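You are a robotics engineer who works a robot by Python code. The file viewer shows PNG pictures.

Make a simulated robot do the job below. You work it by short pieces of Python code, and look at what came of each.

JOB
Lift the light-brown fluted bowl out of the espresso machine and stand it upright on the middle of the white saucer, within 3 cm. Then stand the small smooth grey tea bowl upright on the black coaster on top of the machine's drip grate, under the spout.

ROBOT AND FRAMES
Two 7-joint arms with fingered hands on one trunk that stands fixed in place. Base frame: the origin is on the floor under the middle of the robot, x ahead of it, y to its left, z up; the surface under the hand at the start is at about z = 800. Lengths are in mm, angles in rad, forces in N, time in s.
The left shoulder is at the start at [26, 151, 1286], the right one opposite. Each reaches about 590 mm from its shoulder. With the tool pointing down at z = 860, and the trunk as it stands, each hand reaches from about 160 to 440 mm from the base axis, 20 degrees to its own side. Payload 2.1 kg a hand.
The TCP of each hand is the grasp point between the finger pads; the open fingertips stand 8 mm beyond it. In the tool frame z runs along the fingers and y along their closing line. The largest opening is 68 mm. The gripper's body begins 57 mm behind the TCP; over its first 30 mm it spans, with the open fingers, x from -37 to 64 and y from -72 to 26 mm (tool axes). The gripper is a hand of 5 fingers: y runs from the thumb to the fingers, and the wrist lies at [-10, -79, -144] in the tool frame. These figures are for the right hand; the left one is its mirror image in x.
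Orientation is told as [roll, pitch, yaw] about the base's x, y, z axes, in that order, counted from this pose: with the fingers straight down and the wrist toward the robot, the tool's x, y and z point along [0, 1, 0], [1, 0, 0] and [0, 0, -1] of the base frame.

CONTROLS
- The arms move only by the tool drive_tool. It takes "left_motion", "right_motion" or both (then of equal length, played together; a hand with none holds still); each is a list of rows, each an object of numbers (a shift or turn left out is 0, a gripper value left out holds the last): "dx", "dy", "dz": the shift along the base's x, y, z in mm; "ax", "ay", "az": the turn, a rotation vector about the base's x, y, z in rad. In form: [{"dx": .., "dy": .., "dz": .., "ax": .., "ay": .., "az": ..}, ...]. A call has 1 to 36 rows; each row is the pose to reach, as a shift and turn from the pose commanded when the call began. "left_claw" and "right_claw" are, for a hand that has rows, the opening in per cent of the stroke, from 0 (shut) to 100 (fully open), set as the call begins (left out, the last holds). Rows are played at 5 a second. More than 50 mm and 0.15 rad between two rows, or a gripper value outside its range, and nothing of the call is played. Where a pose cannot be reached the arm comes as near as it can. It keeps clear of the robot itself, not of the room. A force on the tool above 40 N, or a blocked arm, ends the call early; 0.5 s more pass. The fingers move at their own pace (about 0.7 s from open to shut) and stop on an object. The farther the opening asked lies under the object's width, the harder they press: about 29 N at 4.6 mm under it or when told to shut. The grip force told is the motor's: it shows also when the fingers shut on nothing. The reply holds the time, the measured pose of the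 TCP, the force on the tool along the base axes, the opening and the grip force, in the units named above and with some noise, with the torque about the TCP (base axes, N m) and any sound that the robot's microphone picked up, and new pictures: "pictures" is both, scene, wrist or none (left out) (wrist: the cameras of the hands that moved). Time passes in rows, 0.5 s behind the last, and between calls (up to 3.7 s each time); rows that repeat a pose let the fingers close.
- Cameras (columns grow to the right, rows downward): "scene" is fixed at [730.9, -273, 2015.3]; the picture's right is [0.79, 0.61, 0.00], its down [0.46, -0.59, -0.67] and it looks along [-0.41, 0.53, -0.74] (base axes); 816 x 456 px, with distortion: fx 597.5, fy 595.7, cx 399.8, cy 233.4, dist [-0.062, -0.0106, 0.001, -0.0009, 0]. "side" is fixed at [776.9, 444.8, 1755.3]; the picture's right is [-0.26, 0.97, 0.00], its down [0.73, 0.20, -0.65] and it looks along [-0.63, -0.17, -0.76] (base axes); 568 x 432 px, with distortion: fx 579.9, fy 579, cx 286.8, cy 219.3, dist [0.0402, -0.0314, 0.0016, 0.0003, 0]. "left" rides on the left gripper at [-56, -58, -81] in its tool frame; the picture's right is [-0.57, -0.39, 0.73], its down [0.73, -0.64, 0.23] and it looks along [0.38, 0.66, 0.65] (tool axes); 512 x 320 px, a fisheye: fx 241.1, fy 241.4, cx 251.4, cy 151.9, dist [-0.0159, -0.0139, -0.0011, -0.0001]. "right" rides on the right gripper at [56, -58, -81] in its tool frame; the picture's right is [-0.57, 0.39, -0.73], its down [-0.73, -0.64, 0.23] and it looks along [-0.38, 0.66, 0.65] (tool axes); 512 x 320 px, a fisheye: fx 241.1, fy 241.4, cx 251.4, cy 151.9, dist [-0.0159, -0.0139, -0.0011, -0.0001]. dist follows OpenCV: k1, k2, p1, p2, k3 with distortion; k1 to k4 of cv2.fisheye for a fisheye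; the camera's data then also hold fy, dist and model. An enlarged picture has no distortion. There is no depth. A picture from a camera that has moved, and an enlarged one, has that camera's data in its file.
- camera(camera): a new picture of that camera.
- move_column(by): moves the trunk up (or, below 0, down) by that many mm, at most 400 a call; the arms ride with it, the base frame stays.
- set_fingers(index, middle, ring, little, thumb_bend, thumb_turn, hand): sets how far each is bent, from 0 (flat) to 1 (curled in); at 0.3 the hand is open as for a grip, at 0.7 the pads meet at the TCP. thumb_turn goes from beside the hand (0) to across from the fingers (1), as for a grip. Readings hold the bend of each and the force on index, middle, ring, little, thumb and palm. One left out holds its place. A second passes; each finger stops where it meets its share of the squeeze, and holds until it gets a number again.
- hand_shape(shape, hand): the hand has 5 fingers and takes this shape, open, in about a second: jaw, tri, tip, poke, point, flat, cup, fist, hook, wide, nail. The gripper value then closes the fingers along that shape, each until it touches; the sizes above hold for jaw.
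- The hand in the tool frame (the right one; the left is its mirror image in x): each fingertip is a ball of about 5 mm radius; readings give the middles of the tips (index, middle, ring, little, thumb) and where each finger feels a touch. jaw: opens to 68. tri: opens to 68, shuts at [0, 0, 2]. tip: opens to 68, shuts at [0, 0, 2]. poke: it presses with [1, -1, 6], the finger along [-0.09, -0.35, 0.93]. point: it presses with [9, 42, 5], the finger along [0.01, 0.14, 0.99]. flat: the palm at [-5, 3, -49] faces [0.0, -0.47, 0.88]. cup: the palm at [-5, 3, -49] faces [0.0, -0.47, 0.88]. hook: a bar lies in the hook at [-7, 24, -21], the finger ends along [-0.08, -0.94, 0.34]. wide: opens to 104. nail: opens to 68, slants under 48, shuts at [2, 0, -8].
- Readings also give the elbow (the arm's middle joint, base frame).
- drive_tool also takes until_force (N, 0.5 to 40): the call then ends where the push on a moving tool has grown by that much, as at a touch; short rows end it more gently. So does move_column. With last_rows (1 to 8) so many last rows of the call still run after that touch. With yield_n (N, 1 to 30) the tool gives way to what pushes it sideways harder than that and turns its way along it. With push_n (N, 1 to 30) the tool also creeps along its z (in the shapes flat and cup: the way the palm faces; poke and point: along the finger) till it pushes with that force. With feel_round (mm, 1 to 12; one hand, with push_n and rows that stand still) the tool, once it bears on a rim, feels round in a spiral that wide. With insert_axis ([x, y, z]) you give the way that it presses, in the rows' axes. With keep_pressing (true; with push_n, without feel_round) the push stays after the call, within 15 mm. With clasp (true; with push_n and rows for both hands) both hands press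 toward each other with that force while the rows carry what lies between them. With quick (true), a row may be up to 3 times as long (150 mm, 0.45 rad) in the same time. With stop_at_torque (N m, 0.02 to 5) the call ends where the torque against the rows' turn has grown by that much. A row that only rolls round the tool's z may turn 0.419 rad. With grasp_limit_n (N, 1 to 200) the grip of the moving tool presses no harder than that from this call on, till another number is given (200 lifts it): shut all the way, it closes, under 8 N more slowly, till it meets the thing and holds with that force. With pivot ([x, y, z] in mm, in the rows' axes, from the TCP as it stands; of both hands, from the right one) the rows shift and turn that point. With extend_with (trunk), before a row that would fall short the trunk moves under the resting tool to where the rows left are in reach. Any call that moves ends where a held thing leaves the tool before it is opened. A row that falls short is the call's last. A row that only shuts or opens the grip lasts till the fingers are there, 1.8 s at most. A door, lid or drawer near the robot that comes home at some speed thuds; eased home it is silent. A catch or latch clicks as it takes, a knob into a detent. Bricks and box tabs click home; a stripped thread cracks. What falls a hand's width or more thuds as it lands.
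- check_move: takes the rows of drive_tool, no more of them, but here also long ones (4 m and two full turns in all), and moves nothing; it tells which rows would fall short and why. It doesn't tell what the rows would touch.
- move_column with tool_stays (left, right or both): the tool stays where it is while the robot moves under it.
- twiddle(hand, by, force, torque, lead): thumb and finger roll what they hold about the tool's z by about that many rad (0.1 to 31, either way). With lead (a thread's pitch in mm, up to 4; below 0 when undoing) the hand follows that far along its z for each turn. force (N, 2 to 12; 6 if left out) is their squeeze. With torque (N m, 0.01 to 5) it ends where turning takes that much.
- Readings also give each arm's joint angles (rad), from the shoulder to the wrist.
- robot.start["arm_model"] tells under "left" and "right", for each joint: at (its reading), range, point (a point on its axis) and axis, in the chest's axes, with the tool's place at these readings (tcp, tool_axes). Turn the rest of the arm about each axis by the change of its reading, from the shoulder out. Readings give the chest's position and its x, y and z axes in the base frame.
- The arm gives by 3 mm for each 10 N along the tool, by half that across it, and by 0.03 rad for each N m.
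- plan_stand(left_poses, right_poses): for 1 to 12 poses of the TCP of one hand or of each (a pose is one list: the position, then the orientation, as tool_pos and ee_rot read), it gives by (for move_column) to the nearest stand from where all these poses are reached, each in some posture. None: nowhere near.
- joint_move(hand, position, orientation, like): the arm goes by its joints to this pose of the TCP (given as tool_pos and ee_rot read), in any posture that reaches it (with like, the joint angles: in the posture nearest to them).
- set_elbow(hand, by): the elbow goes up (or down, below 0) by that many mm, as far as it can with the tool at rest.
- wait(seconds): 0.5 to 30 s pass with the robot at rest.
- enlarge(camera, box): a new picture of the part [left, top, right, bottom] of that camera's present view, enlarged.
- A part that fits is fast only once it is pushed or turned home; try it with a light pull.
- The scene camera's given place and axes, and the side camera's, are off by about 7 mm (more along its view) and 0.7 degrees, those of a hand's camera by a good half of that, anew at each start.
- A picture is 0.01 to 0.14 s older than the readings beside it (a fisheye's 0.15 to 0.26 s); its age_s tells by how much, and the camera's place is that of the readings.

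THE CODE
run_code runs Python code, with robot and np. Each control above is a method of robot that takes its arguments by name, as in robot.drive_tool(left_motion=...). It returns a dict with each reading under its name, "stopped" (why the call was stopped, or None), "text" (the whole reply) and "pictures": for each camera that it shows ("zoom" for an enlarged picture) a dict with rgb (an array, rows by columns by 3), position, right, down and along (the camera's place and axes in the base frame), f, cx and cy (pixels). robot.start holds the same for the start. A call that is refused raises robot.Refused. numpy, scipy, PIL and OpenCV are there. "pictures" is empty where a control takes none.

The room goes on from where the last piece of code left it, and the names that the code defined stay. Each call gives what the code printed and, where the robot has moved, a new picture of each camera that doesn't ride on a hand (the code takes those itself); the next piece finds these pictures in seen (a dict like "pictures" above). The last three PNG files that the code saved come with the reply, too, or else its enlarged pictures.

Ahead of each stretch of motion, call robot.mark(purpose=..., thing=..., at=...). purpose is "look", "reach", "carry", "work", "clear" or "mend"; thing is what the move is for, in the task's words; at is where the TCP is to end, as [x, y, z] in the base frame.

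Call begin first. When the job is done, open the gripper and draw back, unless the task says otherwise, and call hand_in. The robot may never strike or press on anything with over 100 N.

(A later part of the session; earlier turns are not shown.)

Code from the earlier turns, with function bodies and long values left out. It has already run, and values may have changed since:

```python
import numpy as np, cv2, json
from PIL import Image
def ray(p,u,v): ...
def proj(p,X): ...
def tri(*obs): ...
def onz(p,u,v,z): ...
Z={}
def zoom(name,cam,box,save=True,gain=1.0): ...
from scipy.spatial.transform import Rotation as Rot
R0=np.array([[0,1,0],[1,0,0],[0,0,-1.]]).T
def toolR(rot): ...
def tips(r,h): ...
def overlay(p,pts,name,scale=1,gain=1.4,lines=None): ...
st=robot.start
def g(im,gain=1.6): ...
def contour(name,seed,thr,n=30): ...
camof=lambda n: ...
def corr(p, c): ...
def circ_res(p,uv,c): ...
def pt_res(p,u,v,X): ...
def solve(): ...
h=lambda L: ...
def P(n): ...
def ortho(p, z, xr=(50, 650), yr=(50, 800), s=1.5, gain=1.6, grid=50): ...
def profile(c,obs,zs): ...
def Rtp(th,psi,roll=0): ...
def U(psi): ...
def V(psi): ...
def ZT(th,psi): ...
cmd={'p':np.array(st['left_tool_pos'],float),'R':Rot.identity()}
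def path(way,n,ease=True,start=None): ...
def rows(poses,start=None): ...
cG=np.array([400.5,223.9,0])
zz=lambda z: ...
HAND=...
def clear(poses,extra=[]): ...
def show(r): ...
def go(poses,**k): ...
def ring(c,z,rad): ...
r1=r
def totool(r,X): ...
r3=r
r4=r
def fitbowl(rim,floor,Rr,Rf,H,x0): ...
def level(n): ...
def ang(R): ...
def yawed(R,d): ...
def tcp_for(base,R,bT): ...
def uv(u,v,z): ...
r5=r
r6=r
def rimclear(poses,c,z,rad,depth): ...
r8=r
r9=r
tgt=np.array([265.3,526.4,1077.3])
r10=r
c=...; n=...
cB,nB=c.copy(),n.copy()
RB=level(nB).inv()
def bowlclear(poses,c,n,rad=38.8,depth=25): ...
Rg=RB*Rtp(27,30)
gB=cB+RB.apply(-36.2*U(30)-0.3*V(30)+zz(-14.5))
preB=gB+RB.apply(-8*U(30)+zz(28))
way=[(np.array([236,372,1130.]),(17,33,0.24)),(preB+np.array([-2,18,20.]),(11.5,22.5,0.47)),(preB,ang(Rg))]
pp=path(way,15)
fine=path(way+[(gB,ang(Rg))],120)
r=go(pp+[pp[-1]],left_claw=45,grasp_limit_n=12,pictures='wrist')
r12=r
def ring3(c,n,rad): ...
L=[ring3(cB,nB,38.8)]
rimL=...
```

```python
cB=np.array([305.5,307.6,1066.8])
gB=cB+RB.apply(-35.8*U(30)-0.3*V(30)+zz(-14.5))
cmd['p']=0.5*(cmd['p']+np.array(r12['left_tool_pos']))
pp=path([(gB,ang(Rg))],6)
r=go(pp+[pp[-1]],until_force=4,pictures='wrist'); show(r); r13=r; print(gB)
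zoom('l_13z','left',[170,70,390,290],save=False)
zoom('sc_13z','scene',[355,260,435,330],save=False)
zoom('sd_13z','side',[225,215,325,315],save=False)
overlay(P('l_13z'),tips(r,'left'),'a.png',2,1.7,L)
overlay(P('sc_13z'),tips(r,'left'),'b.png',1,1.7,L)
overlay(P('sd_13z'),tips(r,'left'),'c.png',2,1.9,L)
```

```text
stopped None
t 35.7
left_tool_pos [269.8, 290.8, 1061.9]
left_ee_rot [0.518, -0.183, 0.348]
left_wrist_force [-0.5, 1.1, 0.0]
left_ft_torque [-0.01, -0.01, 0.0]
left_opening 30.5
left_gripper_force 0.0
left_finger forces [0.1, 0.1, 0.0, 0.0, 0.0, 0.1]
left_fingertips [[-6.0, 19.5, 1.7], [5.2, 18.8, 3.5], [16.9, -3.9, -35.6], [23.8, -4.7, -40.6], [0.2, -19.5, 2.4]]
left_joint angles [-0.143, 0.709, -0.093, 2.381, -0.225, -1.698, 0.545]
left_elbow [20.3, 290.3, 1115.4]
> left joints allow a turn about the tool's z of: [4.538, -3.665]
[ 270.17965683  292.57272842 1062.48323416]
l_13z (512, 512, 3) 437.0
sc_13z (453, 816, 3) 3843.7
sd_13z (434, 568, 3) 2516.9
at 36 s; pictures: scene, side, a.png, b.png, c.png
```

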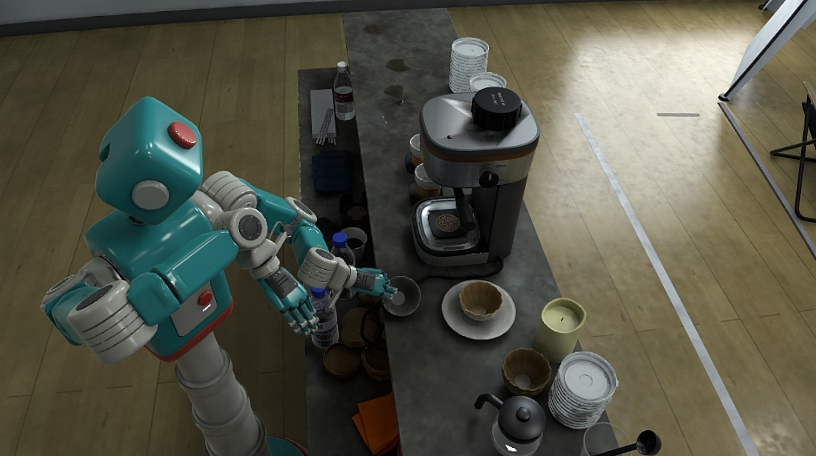

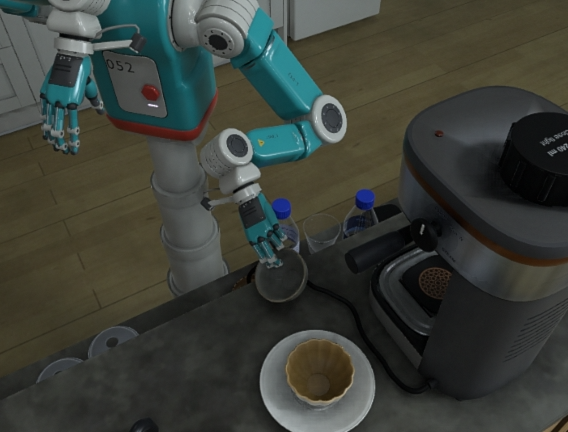

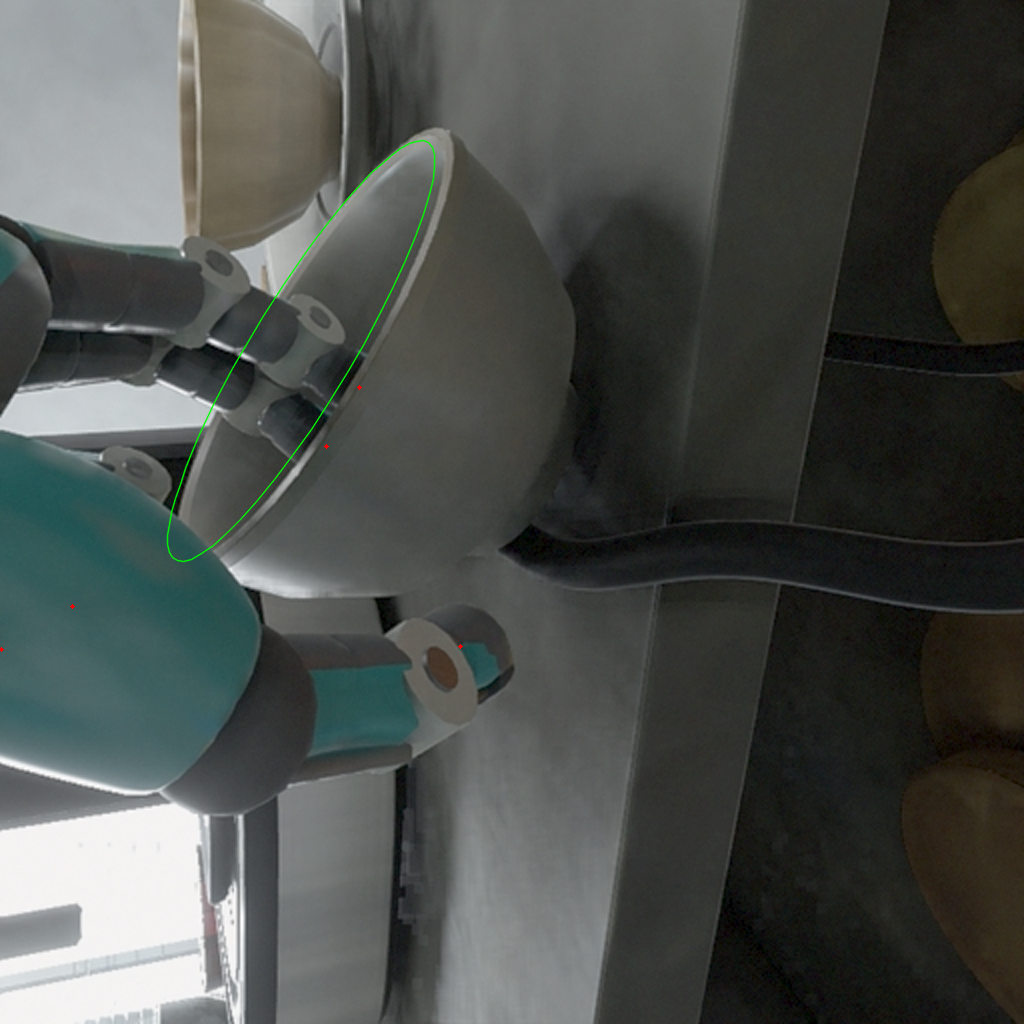

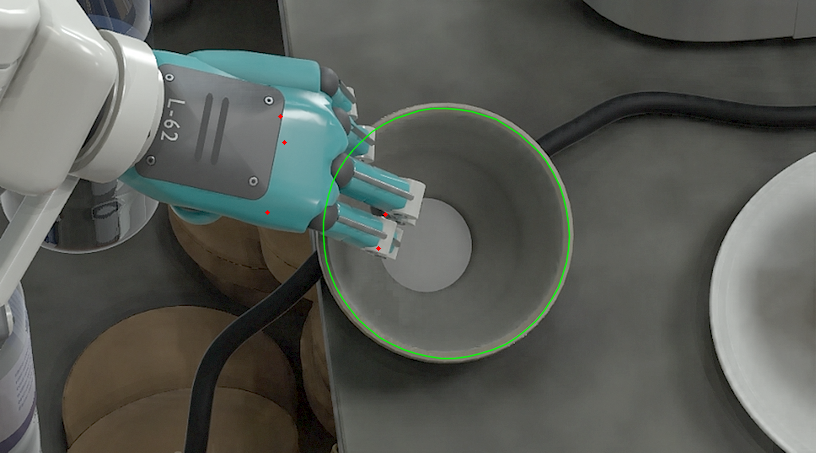

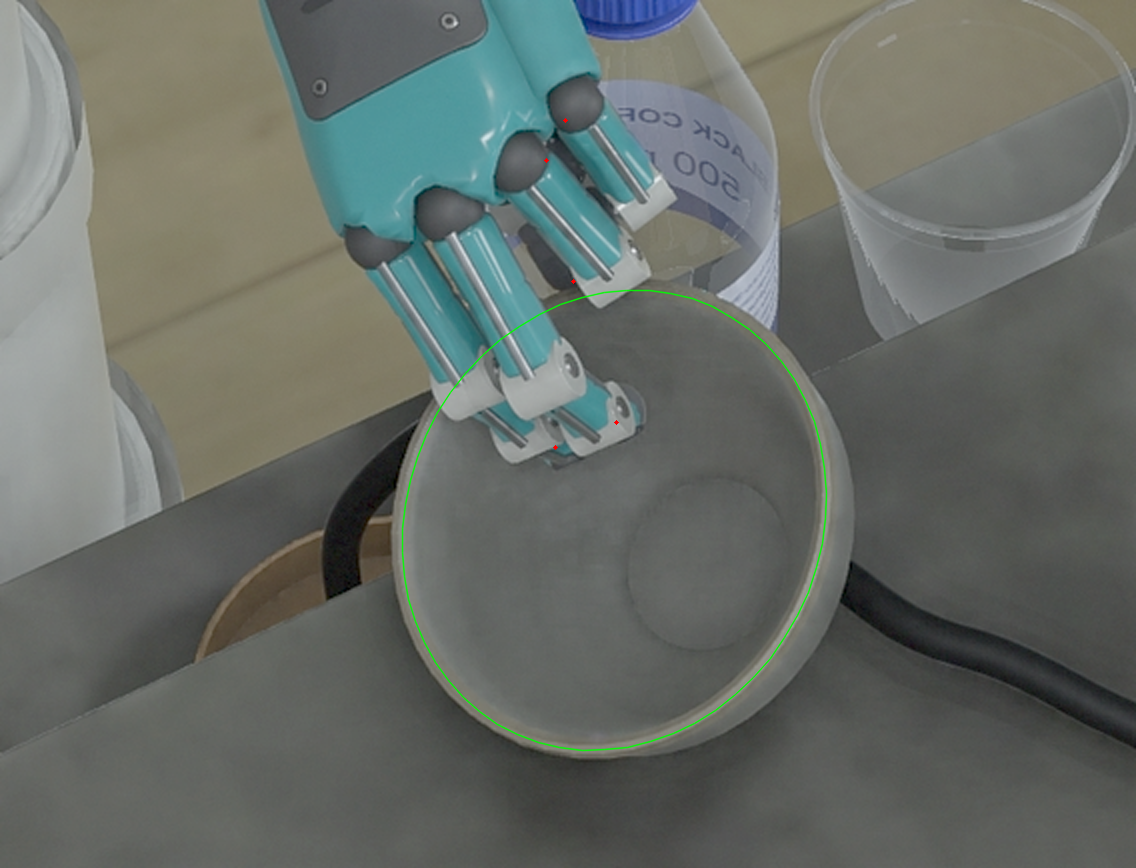

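```python
p=cmd['p']+np.array([0.5,1.3,0])
r=go([(p,cmd['R'])]*8,left_claw=0,grasp_limit_n=12,pictures='wrist'); show(r); r14=r; print(r['left_bend'])
zoom('l_14z','left',[170,70,390,290],save=False)
zoom('sc_14z','scene',[355,260,435,330],save=False)
zoom('sd_14z','side',[225,215,325,315],save=False)
overlay(P('l_14z'),tips(r,'left'),'a.png',2,1.7,L)
overlay(P('sc_14z'),tips(r,'left'),'b.png',1,1.7,L)
overlay(P('sd_14z'),tips(r,'left'),'c.png',2,1.9,L)
```

```text
stopped None
t 37.8
left_tool_pos [270.0, 292.6, 1061.7]
left_ee_rot [0.518, -0.183, 0.348]
left_wrist_force [0.4, -0.1, 0.6]
left_ft_torque [0.03, 0.01, -0.04]
left_opening 1.3
left_gripper_force 12.3
left_finger forces [4.2, 5.8, 0.0, 0.0, 9.7, 0.0]
left_fingertips [[-4.8, 2.7, 1.9], [5.3, 1.6, 2.8], [16.8, -4.4, -39.9], [24.0, -5.5, -44.5], [0.5, -4.7, 0.4]]
left_joint angles [-0.141, 0.709, -0.093, 2.375, -0.222, -1.695, 0.543]
left_elbow [20.3, 290.3, 1115.4]
> left_touch: [[-4.6, 0.3, 0.8], [5.8, -0.3, 2.9], -, -, [0.4, -2.4, 1.8]]
> left joints allow a turn about the tool's z of: [4.538, -3.665]
[0.71, 0.71, 0.98, 0.99, 0.67, 1.0]
l_14z (512, 512, 3) 437.0
sc_14z (453, 816, 3) 3843.7
sd_14z (434, 568, 3) 2516.9
at 38 s; pictures: scene, side, a.png, b.png, c.png
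```

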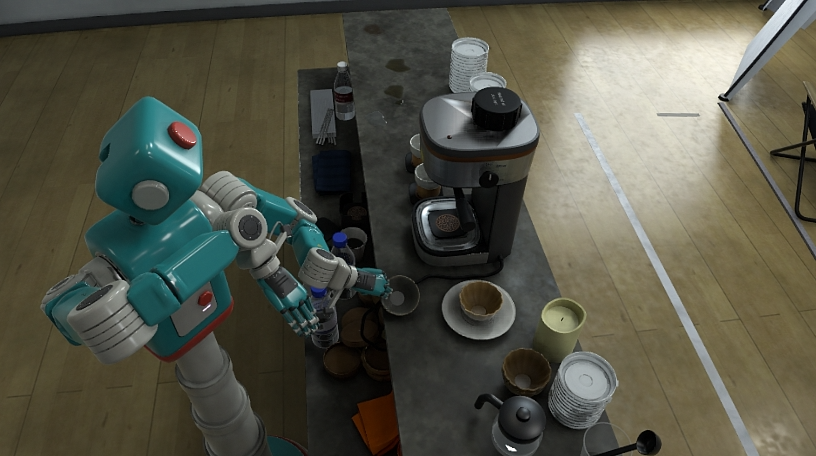

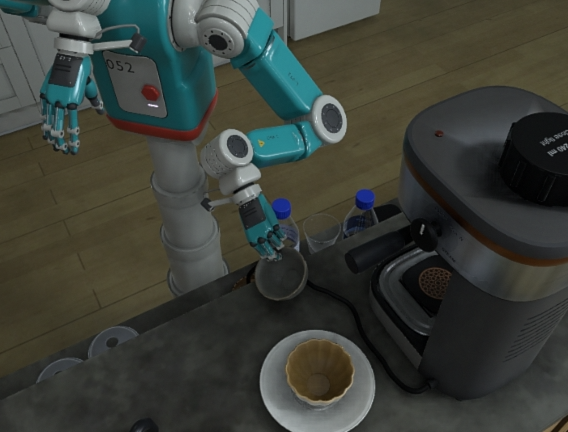

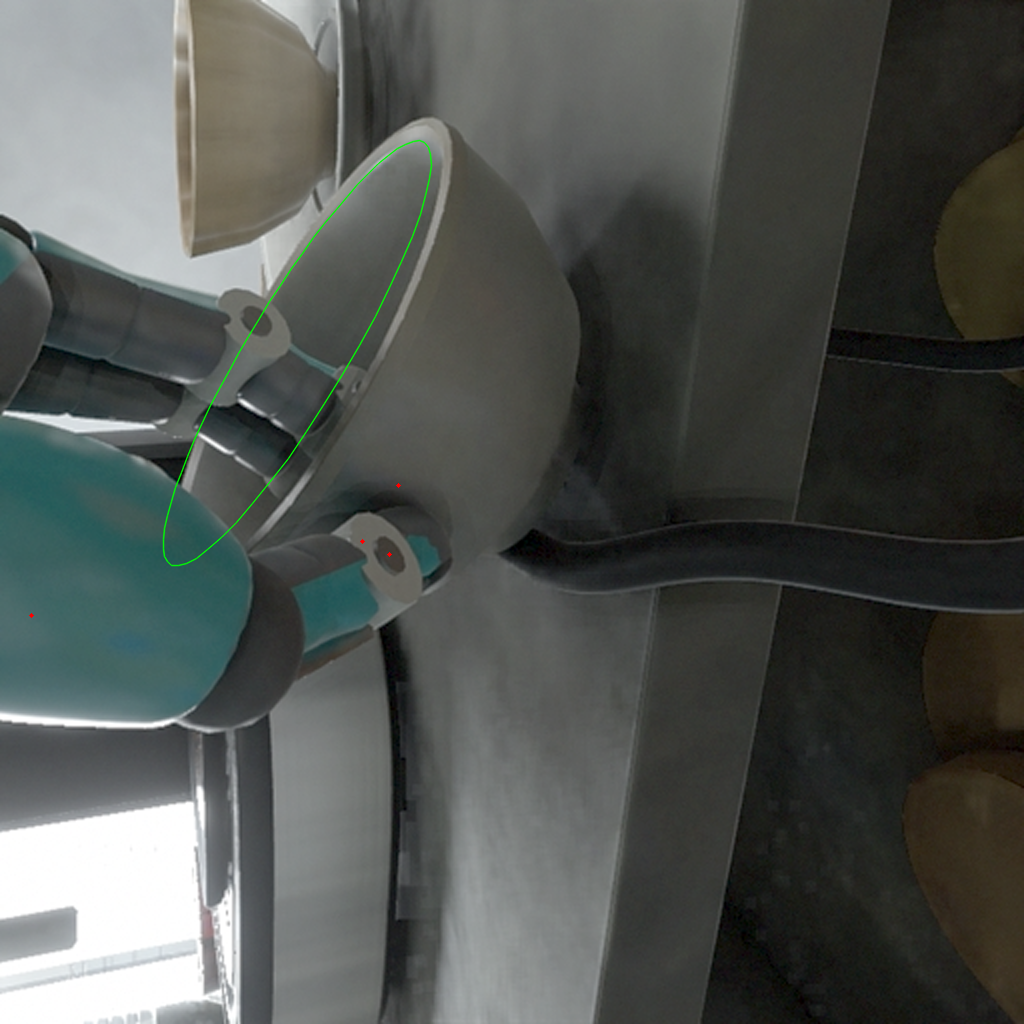

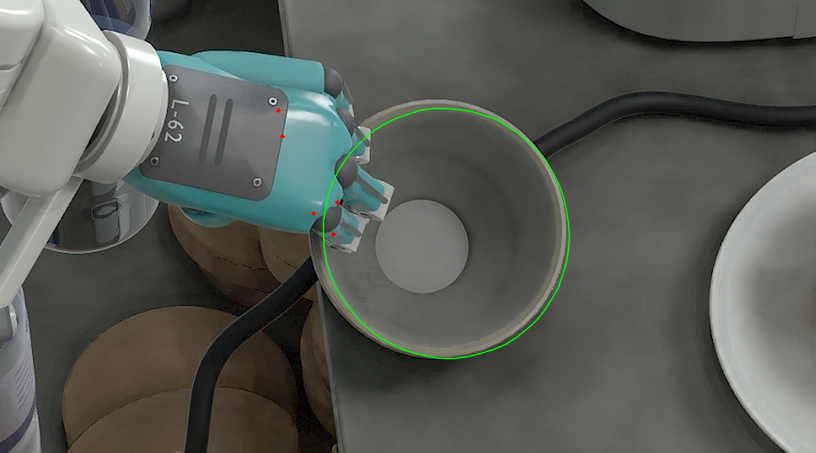

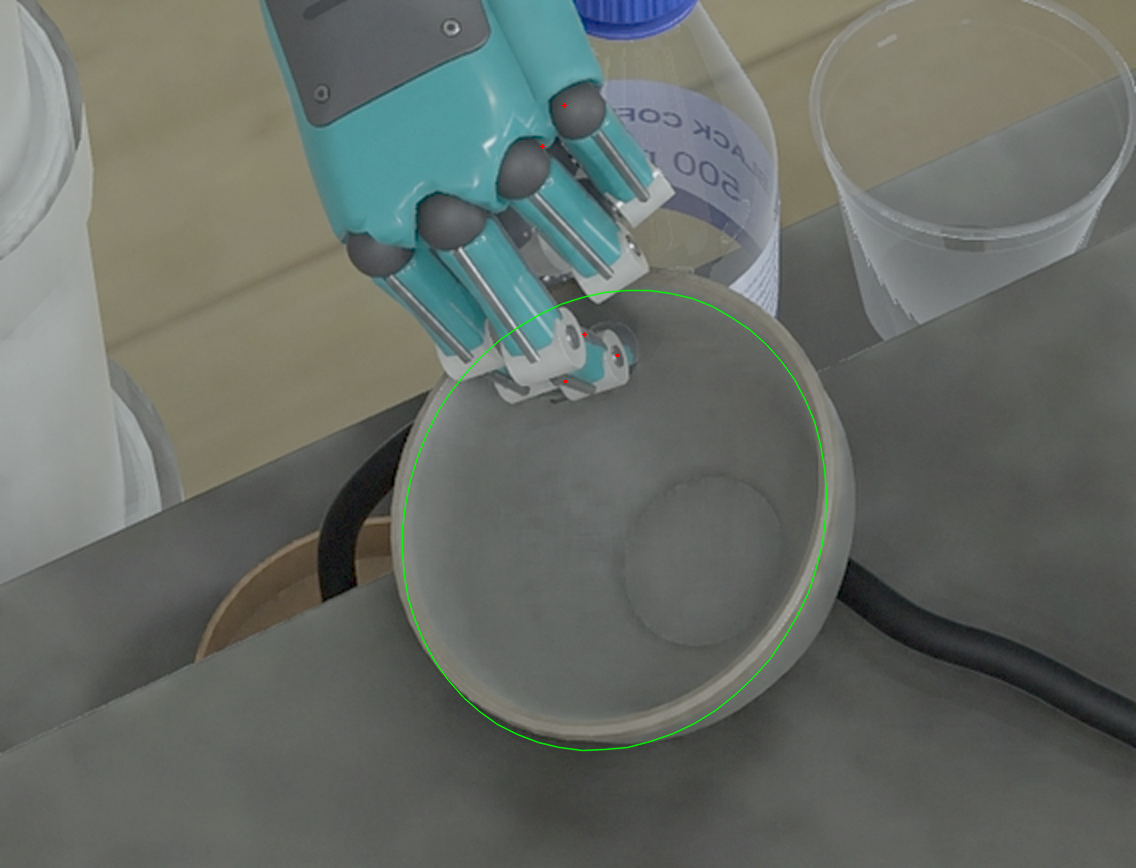

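```python
c,n=fitbowl({'sc_14z':[(380,118),(440,103),(500,117),(548,162),(564,225),(548,290),(500,338),(440,354),(380,340),(335,300)],
 'sd_14z':h([(399,505),(415,430),(720,287),(790,345),(826,430),(820,530),(765,635),(680,708),(580,732),(490,705),(420,620)])},
 {'sc_14z':[(375,247),(389,213),(422,199),(455,213),(469,247),(455,280),(422,293),(389,280)],'sd_14z':h([(623,565),(645,503),(705,474),(760,495),(781,550),(755,618),(695,646),(643,622)])},38.8,15.1,39.4,cB)
baseG=c-43*n; bT=totool(r14,baseG); nT=n@toolR(r14['left_ee_rot']); print(baseG,bT,nT)
Rnow=Rot.from_euler('xyz',r14['left_ee_rot']); Rl=level(n)*Rnow; print(ang(Rl))
from scipy.spatial.transform import Slerp
sl=Slerp([0,1],Rot.concatenate([Rnow,yawed(Rl,3)]))
cmd['p']=np.array(r14['left_tool_pos'],float)
way=[]
for b,k in [(baseG+np.array([3,1,9.]),0.06),(np.array([305,327,1045.]),0.5),(np.array([322,336,1042.]),1)]:
    R=sl(k); way.append((tcp_for(b,R,bT),ang(R)))
pp=path(way,12)
for p,R in pp:
    M=R.as_matrix()@R0; b=p+M@bT; nn=M@nT; print(b.round(),round(np.degrees(np.arccos(nn[2]))),end='; ')
print(robot.check_move(left_motion=rows(pp))['text'])
robot.mark(purpose='carry',thing='small smooth grey tea bowl to the black coaster',at=tcp_for(tgt,yawed(Rl,45-ang(Rl)[1]),bT).round(1).tolist())
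r=go(pp+[pp[-1]],pictures='wrist'); show(r); r15=r; print(r['left_bend'])
zoom('l_15z','left',[170,70,390,290],save=False)
zoom('sc_15z','scene',[370,255,450,325],save=False)
zoom('sd_15z','side',[240,230,340,330],save=False)
overlay(P('l_15z'),tips(r,'left'),'a.png',2,1.7)
overlay(P('sc_15z'),tips(r,'left'),'b.png',1,1.7)
overlay(P('sd_15z'),tips(r,'left'),'c.png',2,1.9)
```

```text
rim centre [ 303.5  306.9 1068.9] axis [ 0.389 -0.298  0.871] tilt 29.4 rms 0.49
[ 286.76128784  319.76635953 1031.42810958] [ 0.22840404 19.0941074  39.63208428] [ 0.04123295  0.41850215 -0.90727934]
(np.float64(24.74005803578848), np.float64(28.337814206892503), np.float64(0.04541555518909007))
[ 287.  320. 1033.] 29; [ 287.  320. 1036.] 29; [ 289.  320. 1039.] 28; [ 291.  321. 1041.] 27; [ 295.  323. 1043.] 23; [ 301.  325. 1045.] 18; [ 307.  328. 1045.] 13; [ 311.  330. 1045.] 9; [ 315.  332. 1044.] 6; [ 319.  334. 1043.] 3; [ 321.  335. 1043.] 1; [ 322.  336. 1042.] 0; every row is in reach
left fingertips at the last pose, as now bent (base frame): [[300.0, 315.0, 1069.0], [295.0, 324.0, 1068.0], [270.0, 319.0, 1105.0], [263.0, 324.0, 1109.0], [291.0, 316.0, 1067.0]]
stopped None
t 40.6
left_tool_pos [293.7, 318.3, 1070.2]
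left_ee_rot [0.05, -0.43, 0.541]
left_wrist_force [-0.9, -0.7, -0.5]
left_ft_torque [-0.03, 0.02, 0.0]
left_opening 1.9
left_gripper_force 12.2
left_finger forces [4.8, 6.4, 0.0, 0.0, 10.9, 0.0]
left_fingertips [[-2.3, 3.3, 1.6], [6.9, 1.5, 2.1], [15.9, -3.1, -44.0], [24.2, -3.3, -46.9], [1.0, -4.5, 0.5]]
left_joint angles [-0.347, 0.588, 0.283, 2.321, -0.065, -1.178, 0.766]
left_elbow [-16.4, 276.2, 1111.6]
> left_touch: [[-3.3, 1.1, 0.6], [5.0, -0.1, 0.8], -, -, [0.9, -3.2, 2.1]]
> left joints allow a turn about the tool's z of: [1.047, -5.585]
[0.71, 0.71, 1.0, 1.0, 0.67, 1.0]
l_15z (512, 512, 3) 437.0
sc_15z (453, 816, 3) 3843.7
sd_15z (434, 568, 3) 2518.9
at 41 s; pictures: scene, side, a.png, b.png, c.png
```

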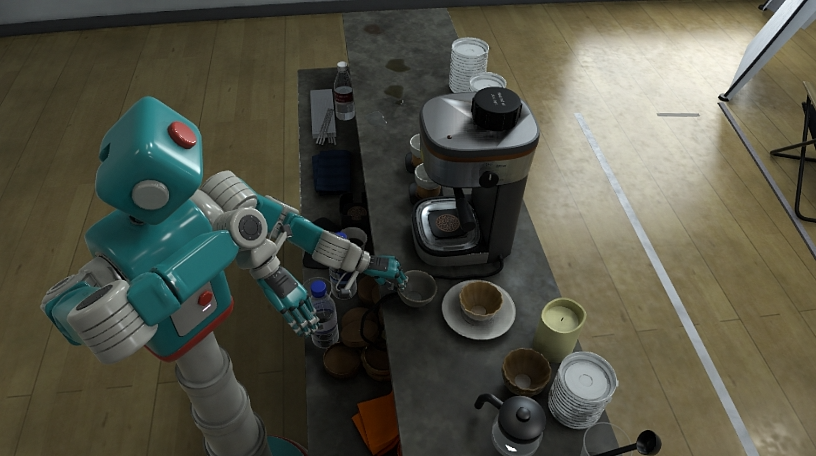

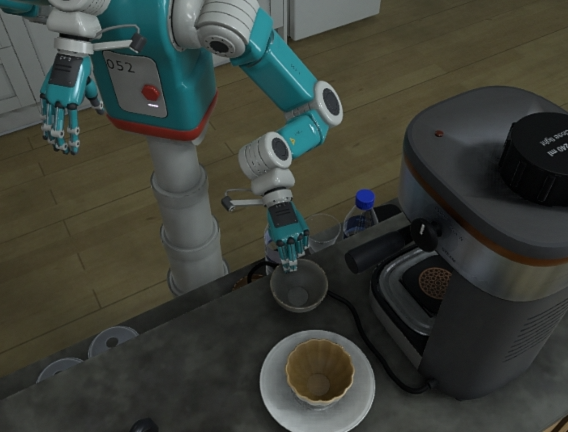

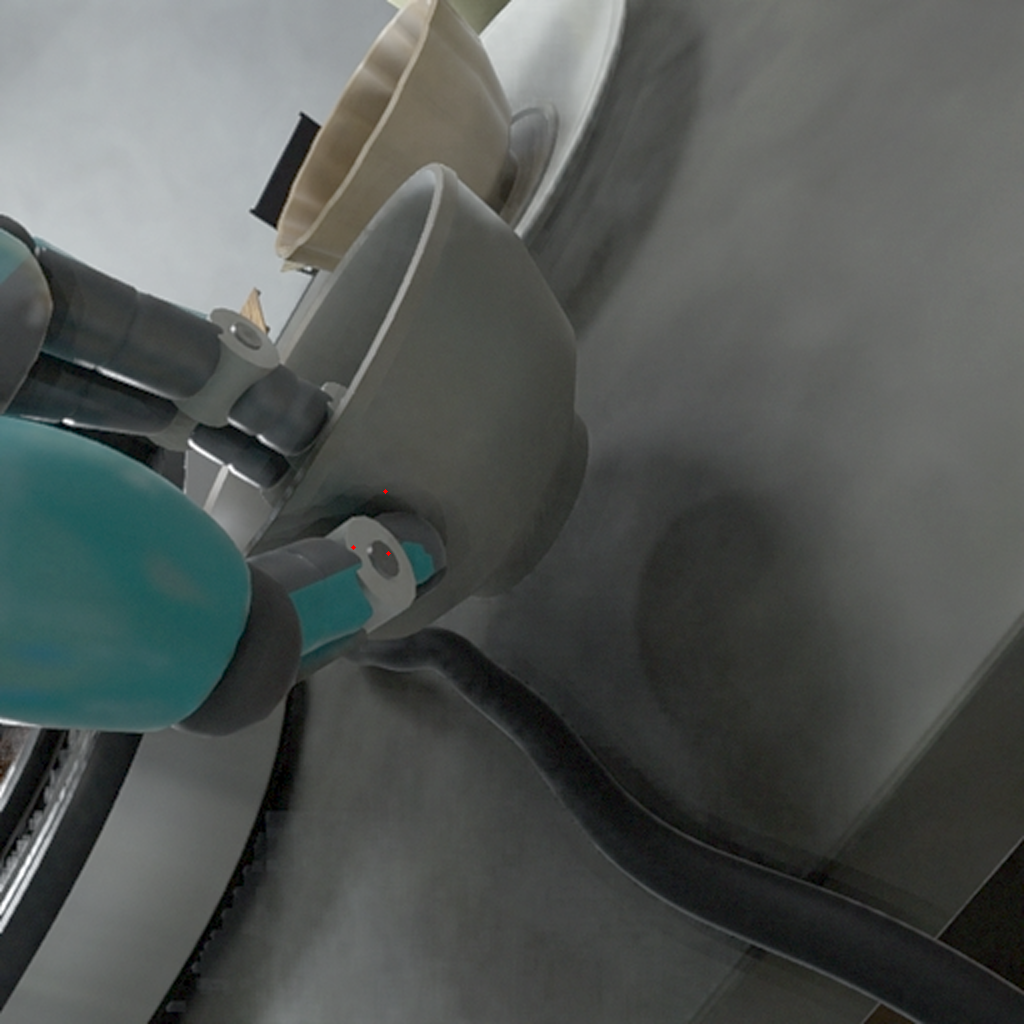

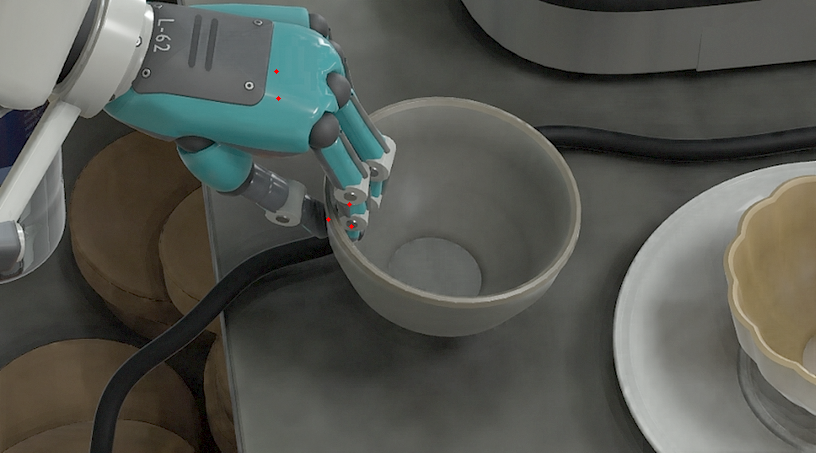

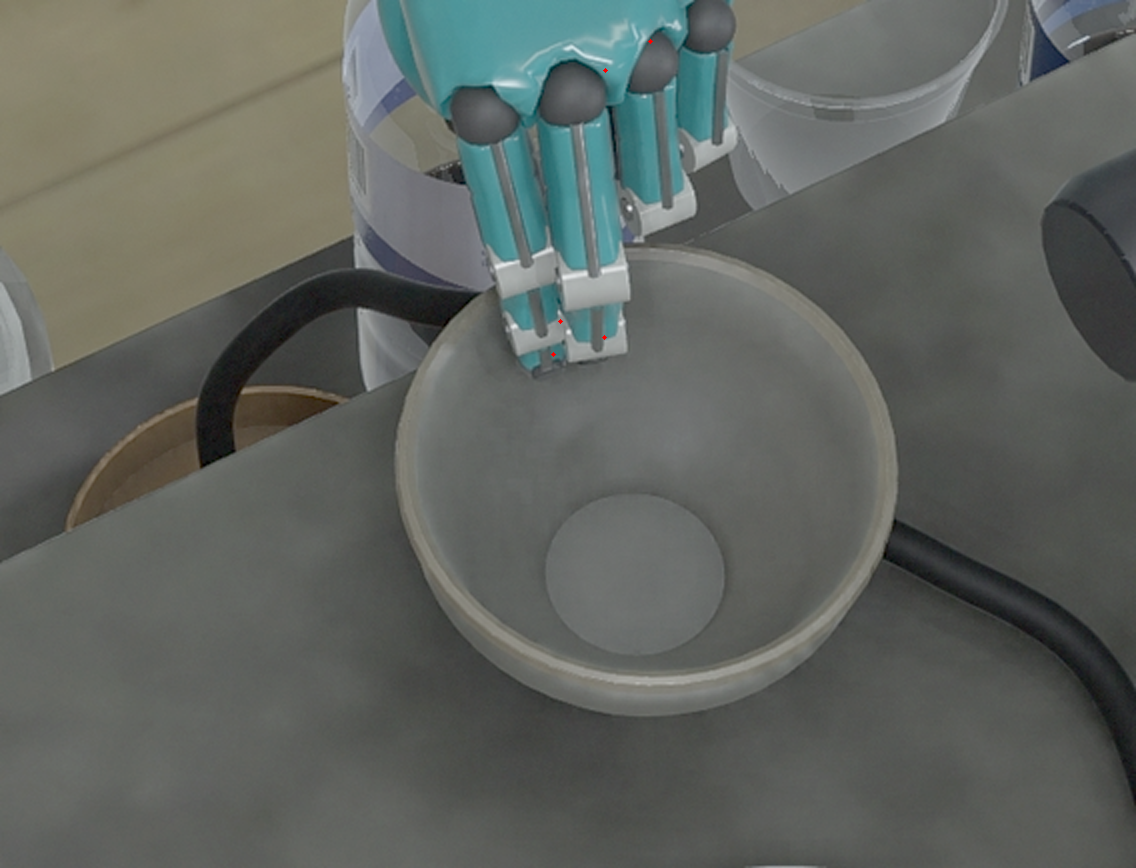

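```python
c,n=fitbowl({'sc_15z':[(380,114),(440,101),(500,112),(550,148),(576,205),(560,257),(510,292),(450,302),(390,286),(345,245)],
 'sd_15z':h([(402,470),(425,370),(670,253),(770,285),(855,360),(891,470),(865,570),(780,648),(660,680),(550,662),(450,580)])},
 {'sc_15z':[(390,268),(405,244),(433,237),(465,249),(482,278)],'sd_15z':h([(545,573),(572,515),(635,493),(698,517),(725,573),(698,631),(635,655),(572,631)])},38.8,15.1,39.4,[322,336,1085])
baseG=c-43*n; print('before',bT,nT); bT=totool(r15,baseG); nT=n@toolR(r15['left_ee_rot']); print(baseG,bT,nT)
r=robot.wait(seconds=2.0); show(r); r16=r; print(r['left_bend'])
zoom('l_16z','left',[170,70,390,290],save=False)
zoom('sd_16z','side',[240,230,340,330],save=False)
def diffim(a,b,name,s=2):
    A=cv2.cvtColor(g(Z[a]['rgb'],1.7),cv2.COLOR_RGB2GRAY);B=cv2.cvtColor(g(Z[b]['rgb'],1.7),cv2.COLOR_RGB2GRAY)
    im=np.dstack([A,B,B]); im=np.clip(im.astype(float)*1.5,0,255).astype(np.uint8)
    Image.fromarray(cv2.resize(im,None,fx=s,fy=s,interpolation=cv2.INTER_CUBIC)).save(name)
diffim('l_15z','l_16z','a.png');diffim('sd_15z','sd_16z','b.png')
```

```text
rim centre [ 320.8  340.1 1079.4] axis [0.088 0.054 0.995] tilt 5.9 rms 0.4
before [ 0.22840404 19.0941074  39.63208428] [ 0.04123295  0.41850215 -0.90727934]
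[ 316.99414803  337.75186432 1036.65152752] [ 2.52302175 13.27013136 43.17441764] [ 0.04374236  0.50841018 -0.86000331]
stopped None
t 42.6
left_tool_pos [293.7, 318.2, 1070.3]
left_ee_rot [0.05, -0.43, 0.541]
left_wrist_force [-0.4, 0.2, -1.7]
left_ft_torque [-0.03, 0.03, 0.0]
left_opening 1.3
left_gripper_force 11.6
left_finger forces [4.5, 7.5, 0.0, 0.0, 11.7, 0.0]
left_fingertips [[-2.3, 3.3, 1.6], [6.5, 1.6, 1.8], [15.9, -3.1, -44.0], [24.2, -3.3, -46.9], [2.4, -6.2, 0.8]]
left_joint angles [-0.347, 0.588, 0.283, 2.323, -0.066, -1.178, 0.764]
left_elbow [-16.4, 276.2, 1111.6]
> left_touch: [[-2.7, -0.7, 1.0], [5.0, -0.9, 1.0], -, -, [1.5, -4.1, 2.7]]
[0.71, 0.71, 1.0, 1.0, 0.67, 1.0]
l_16z (512, 512, 3) 437.0
sd_16z (434, 568, 3) 2518.9
at 43 s; pictures: scene, side, a.png, b.png
```

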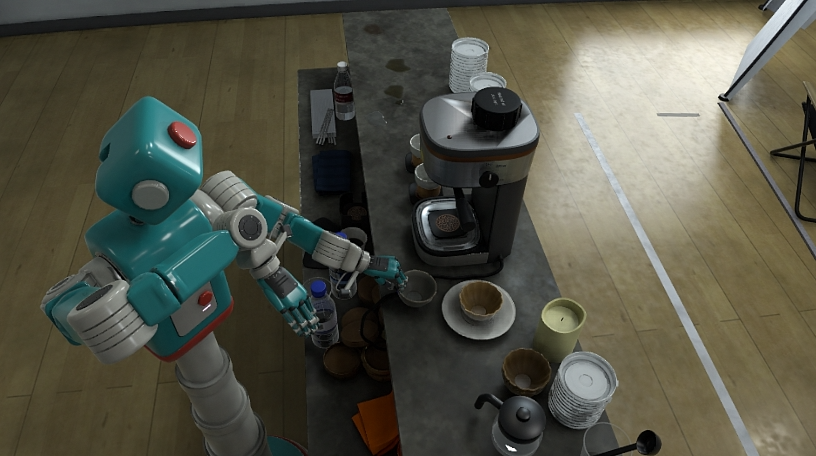

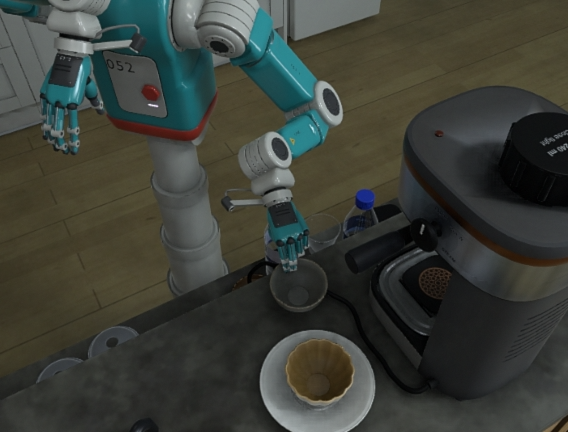

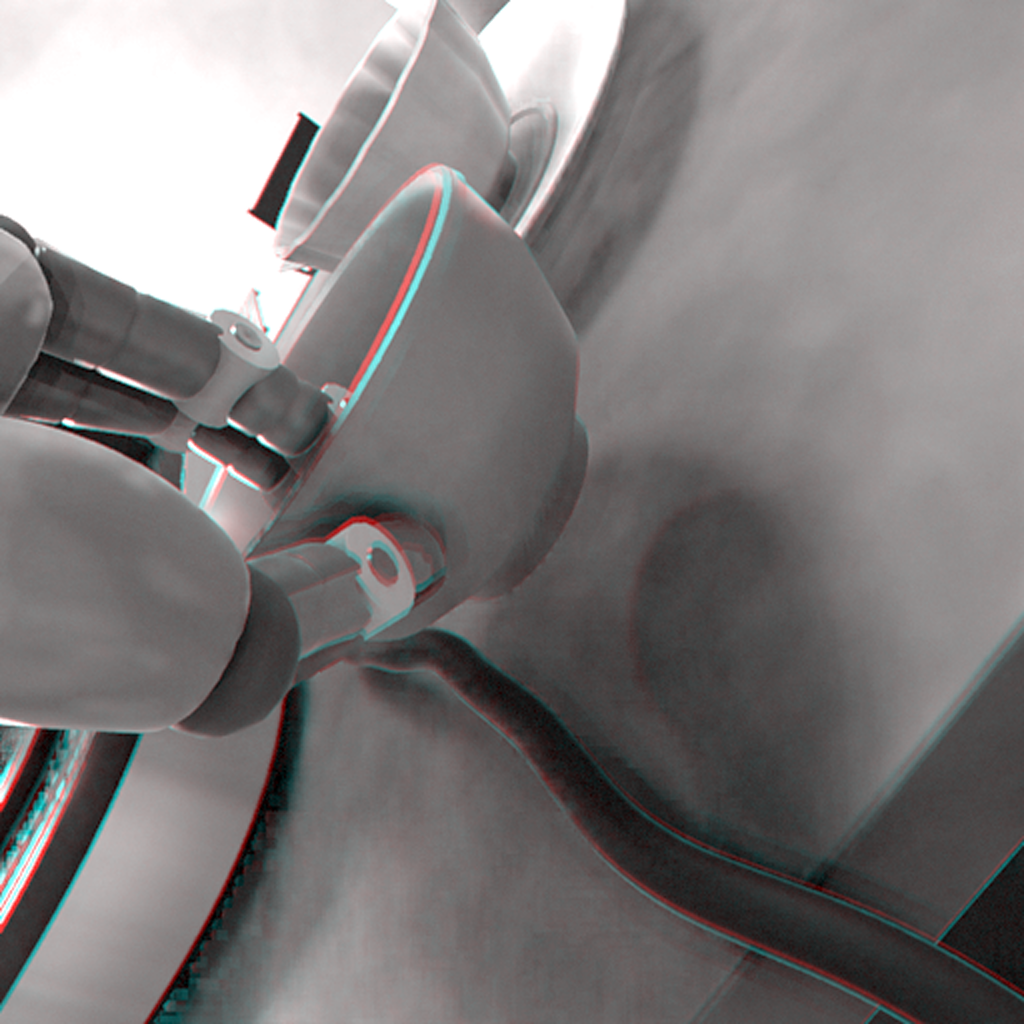

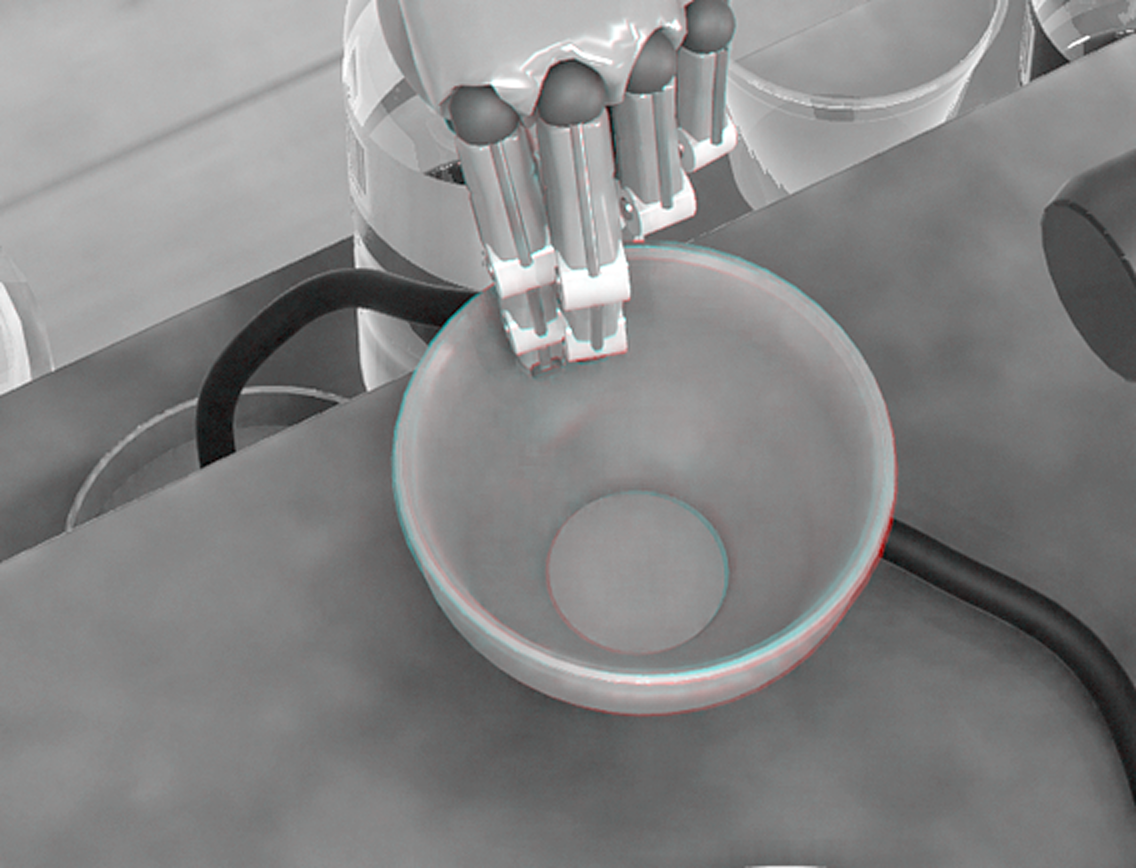

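```python
Rnow=Rot.from_euler('xyz',r16['left_ee_rot']); Rl=level(n)*Rnow; print(ang(Rl)); y0=ang(Rl)[1]
cmd['p']=np.array(r16['left_tool_pos'],float)
Rm=Slerp([0,1],Rot.concatenate([Rnow,Rl]))(0.6)
way=[]
for b,R in [(np.array([313,360,1072.]),yawed(Rm,2)),(np.array([298,412,1093.]),yawed(Rl,6)),(np.array([276,480,1094.]),yawed(Rl,11)),(np.array([265.3,526.0,1092.]),yawed(Rl,14))]:
    way.append((tcp_for(b,R,bT),ang(R)))
pp=path(way,22); fine=path(way,100)
BOWL=[(tuple((bT+nT*34).round()),34),(tuple((bT+nT*8).round()),8)]
print(clear(fine,BOWL)); print(robot.check_move(left_motion=rows(pp))['text'])
r=go(pp+[pp[-1]],pictures='wrist'); show(r); r17=r; print(cmd['p'])
zoom('l_17z','left',[170,70,390,290],save=False)
zoom('sc_17z','scene',[405,180,485,245],save=False)
zoom('sd_17z','side',[370,215,465,315],save=False)
overlay(P('l_17z'),tips(r,'left'),'a.png',2,1.9)
overlay(P('sc_17z'),tips(r,'left'),'b.png',1,1.9)
overlay(P('sd_17z'),tips(r,'left'),'c.png',2,2.0)
```

```text
(np.float64(30.55799066343611), np.float64(30.975243405754085), np.float64(0.05081921565647868))
{'head': (np.float64(46.0), (10, -5, -70)), 'tray': (np.float64(15.1), (np.float64(3.0), np.float64(17.0), np.float64(36.0))), 'column': (np.float64(32.9), (np.float64(4.0), np.float64(31.0), np.float64(14.0))), 'handle': (np.float64(36.5), (6, 22, -54)), 'porta': (np.float64(13.2), (6, 22, -54)), 'spout': (np.float64(22.2), (6, 38, -25))}
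every row is in reach
left fingertips at the last pose, as now bent (base frame): [[251.0, 499.0, 1122.0], [243.0, 504.0, 1121.0], [218.0, 490.0, 1159.0], [212.0, 495.0, 1162.0], [241.0, 497.0, 1118.0]]
stopped None
t 47.3
left_tool_pos [245.9, 498.9, 1121.3]
left_ee_rot [0.053, -0.535, 0.778]
left_wrist_force [0.0, 0.4, -0.5]
left_ft_torque [-0.04, 0.03, 0.0]
left_opening 1.3
left_gripper_force 12.0
left_finger forces [4.6, 7.5, 0.1, 0.1, 11.9, 0.1]
left_fingertips [[-2.3, 3.3, 1.6], [6.5, 1.6, 1.8], [15.9, -3.1, -44.0], [24.2, -3.3, -46.9], [2.4, -6.2, 0.8]]
left_joint angles [-0.531, 0.759, 0.895, 1.911, 0.346, -0.866, 0.586]
left_elbow [-38.2, 313.8, 1156.6]
> left_touch: [[-3.3, -0.9, 1.5], [5.6, -0.7, 1.1], -, -, [2.1, -3.3, 1.8]]
> left joints allow a turn about the tool's z of: [0.524, -3.665]
[ 245.08563409  499.14091159 1122.27310927]
l_17z (512, 512, 3) 437.0
sc_17z (453, 816, 3) 4141.8
sd_17z (434, 568, 3) 2518.9
at 47 s; pictures: scene, side, a.png, b.png, c.png
```

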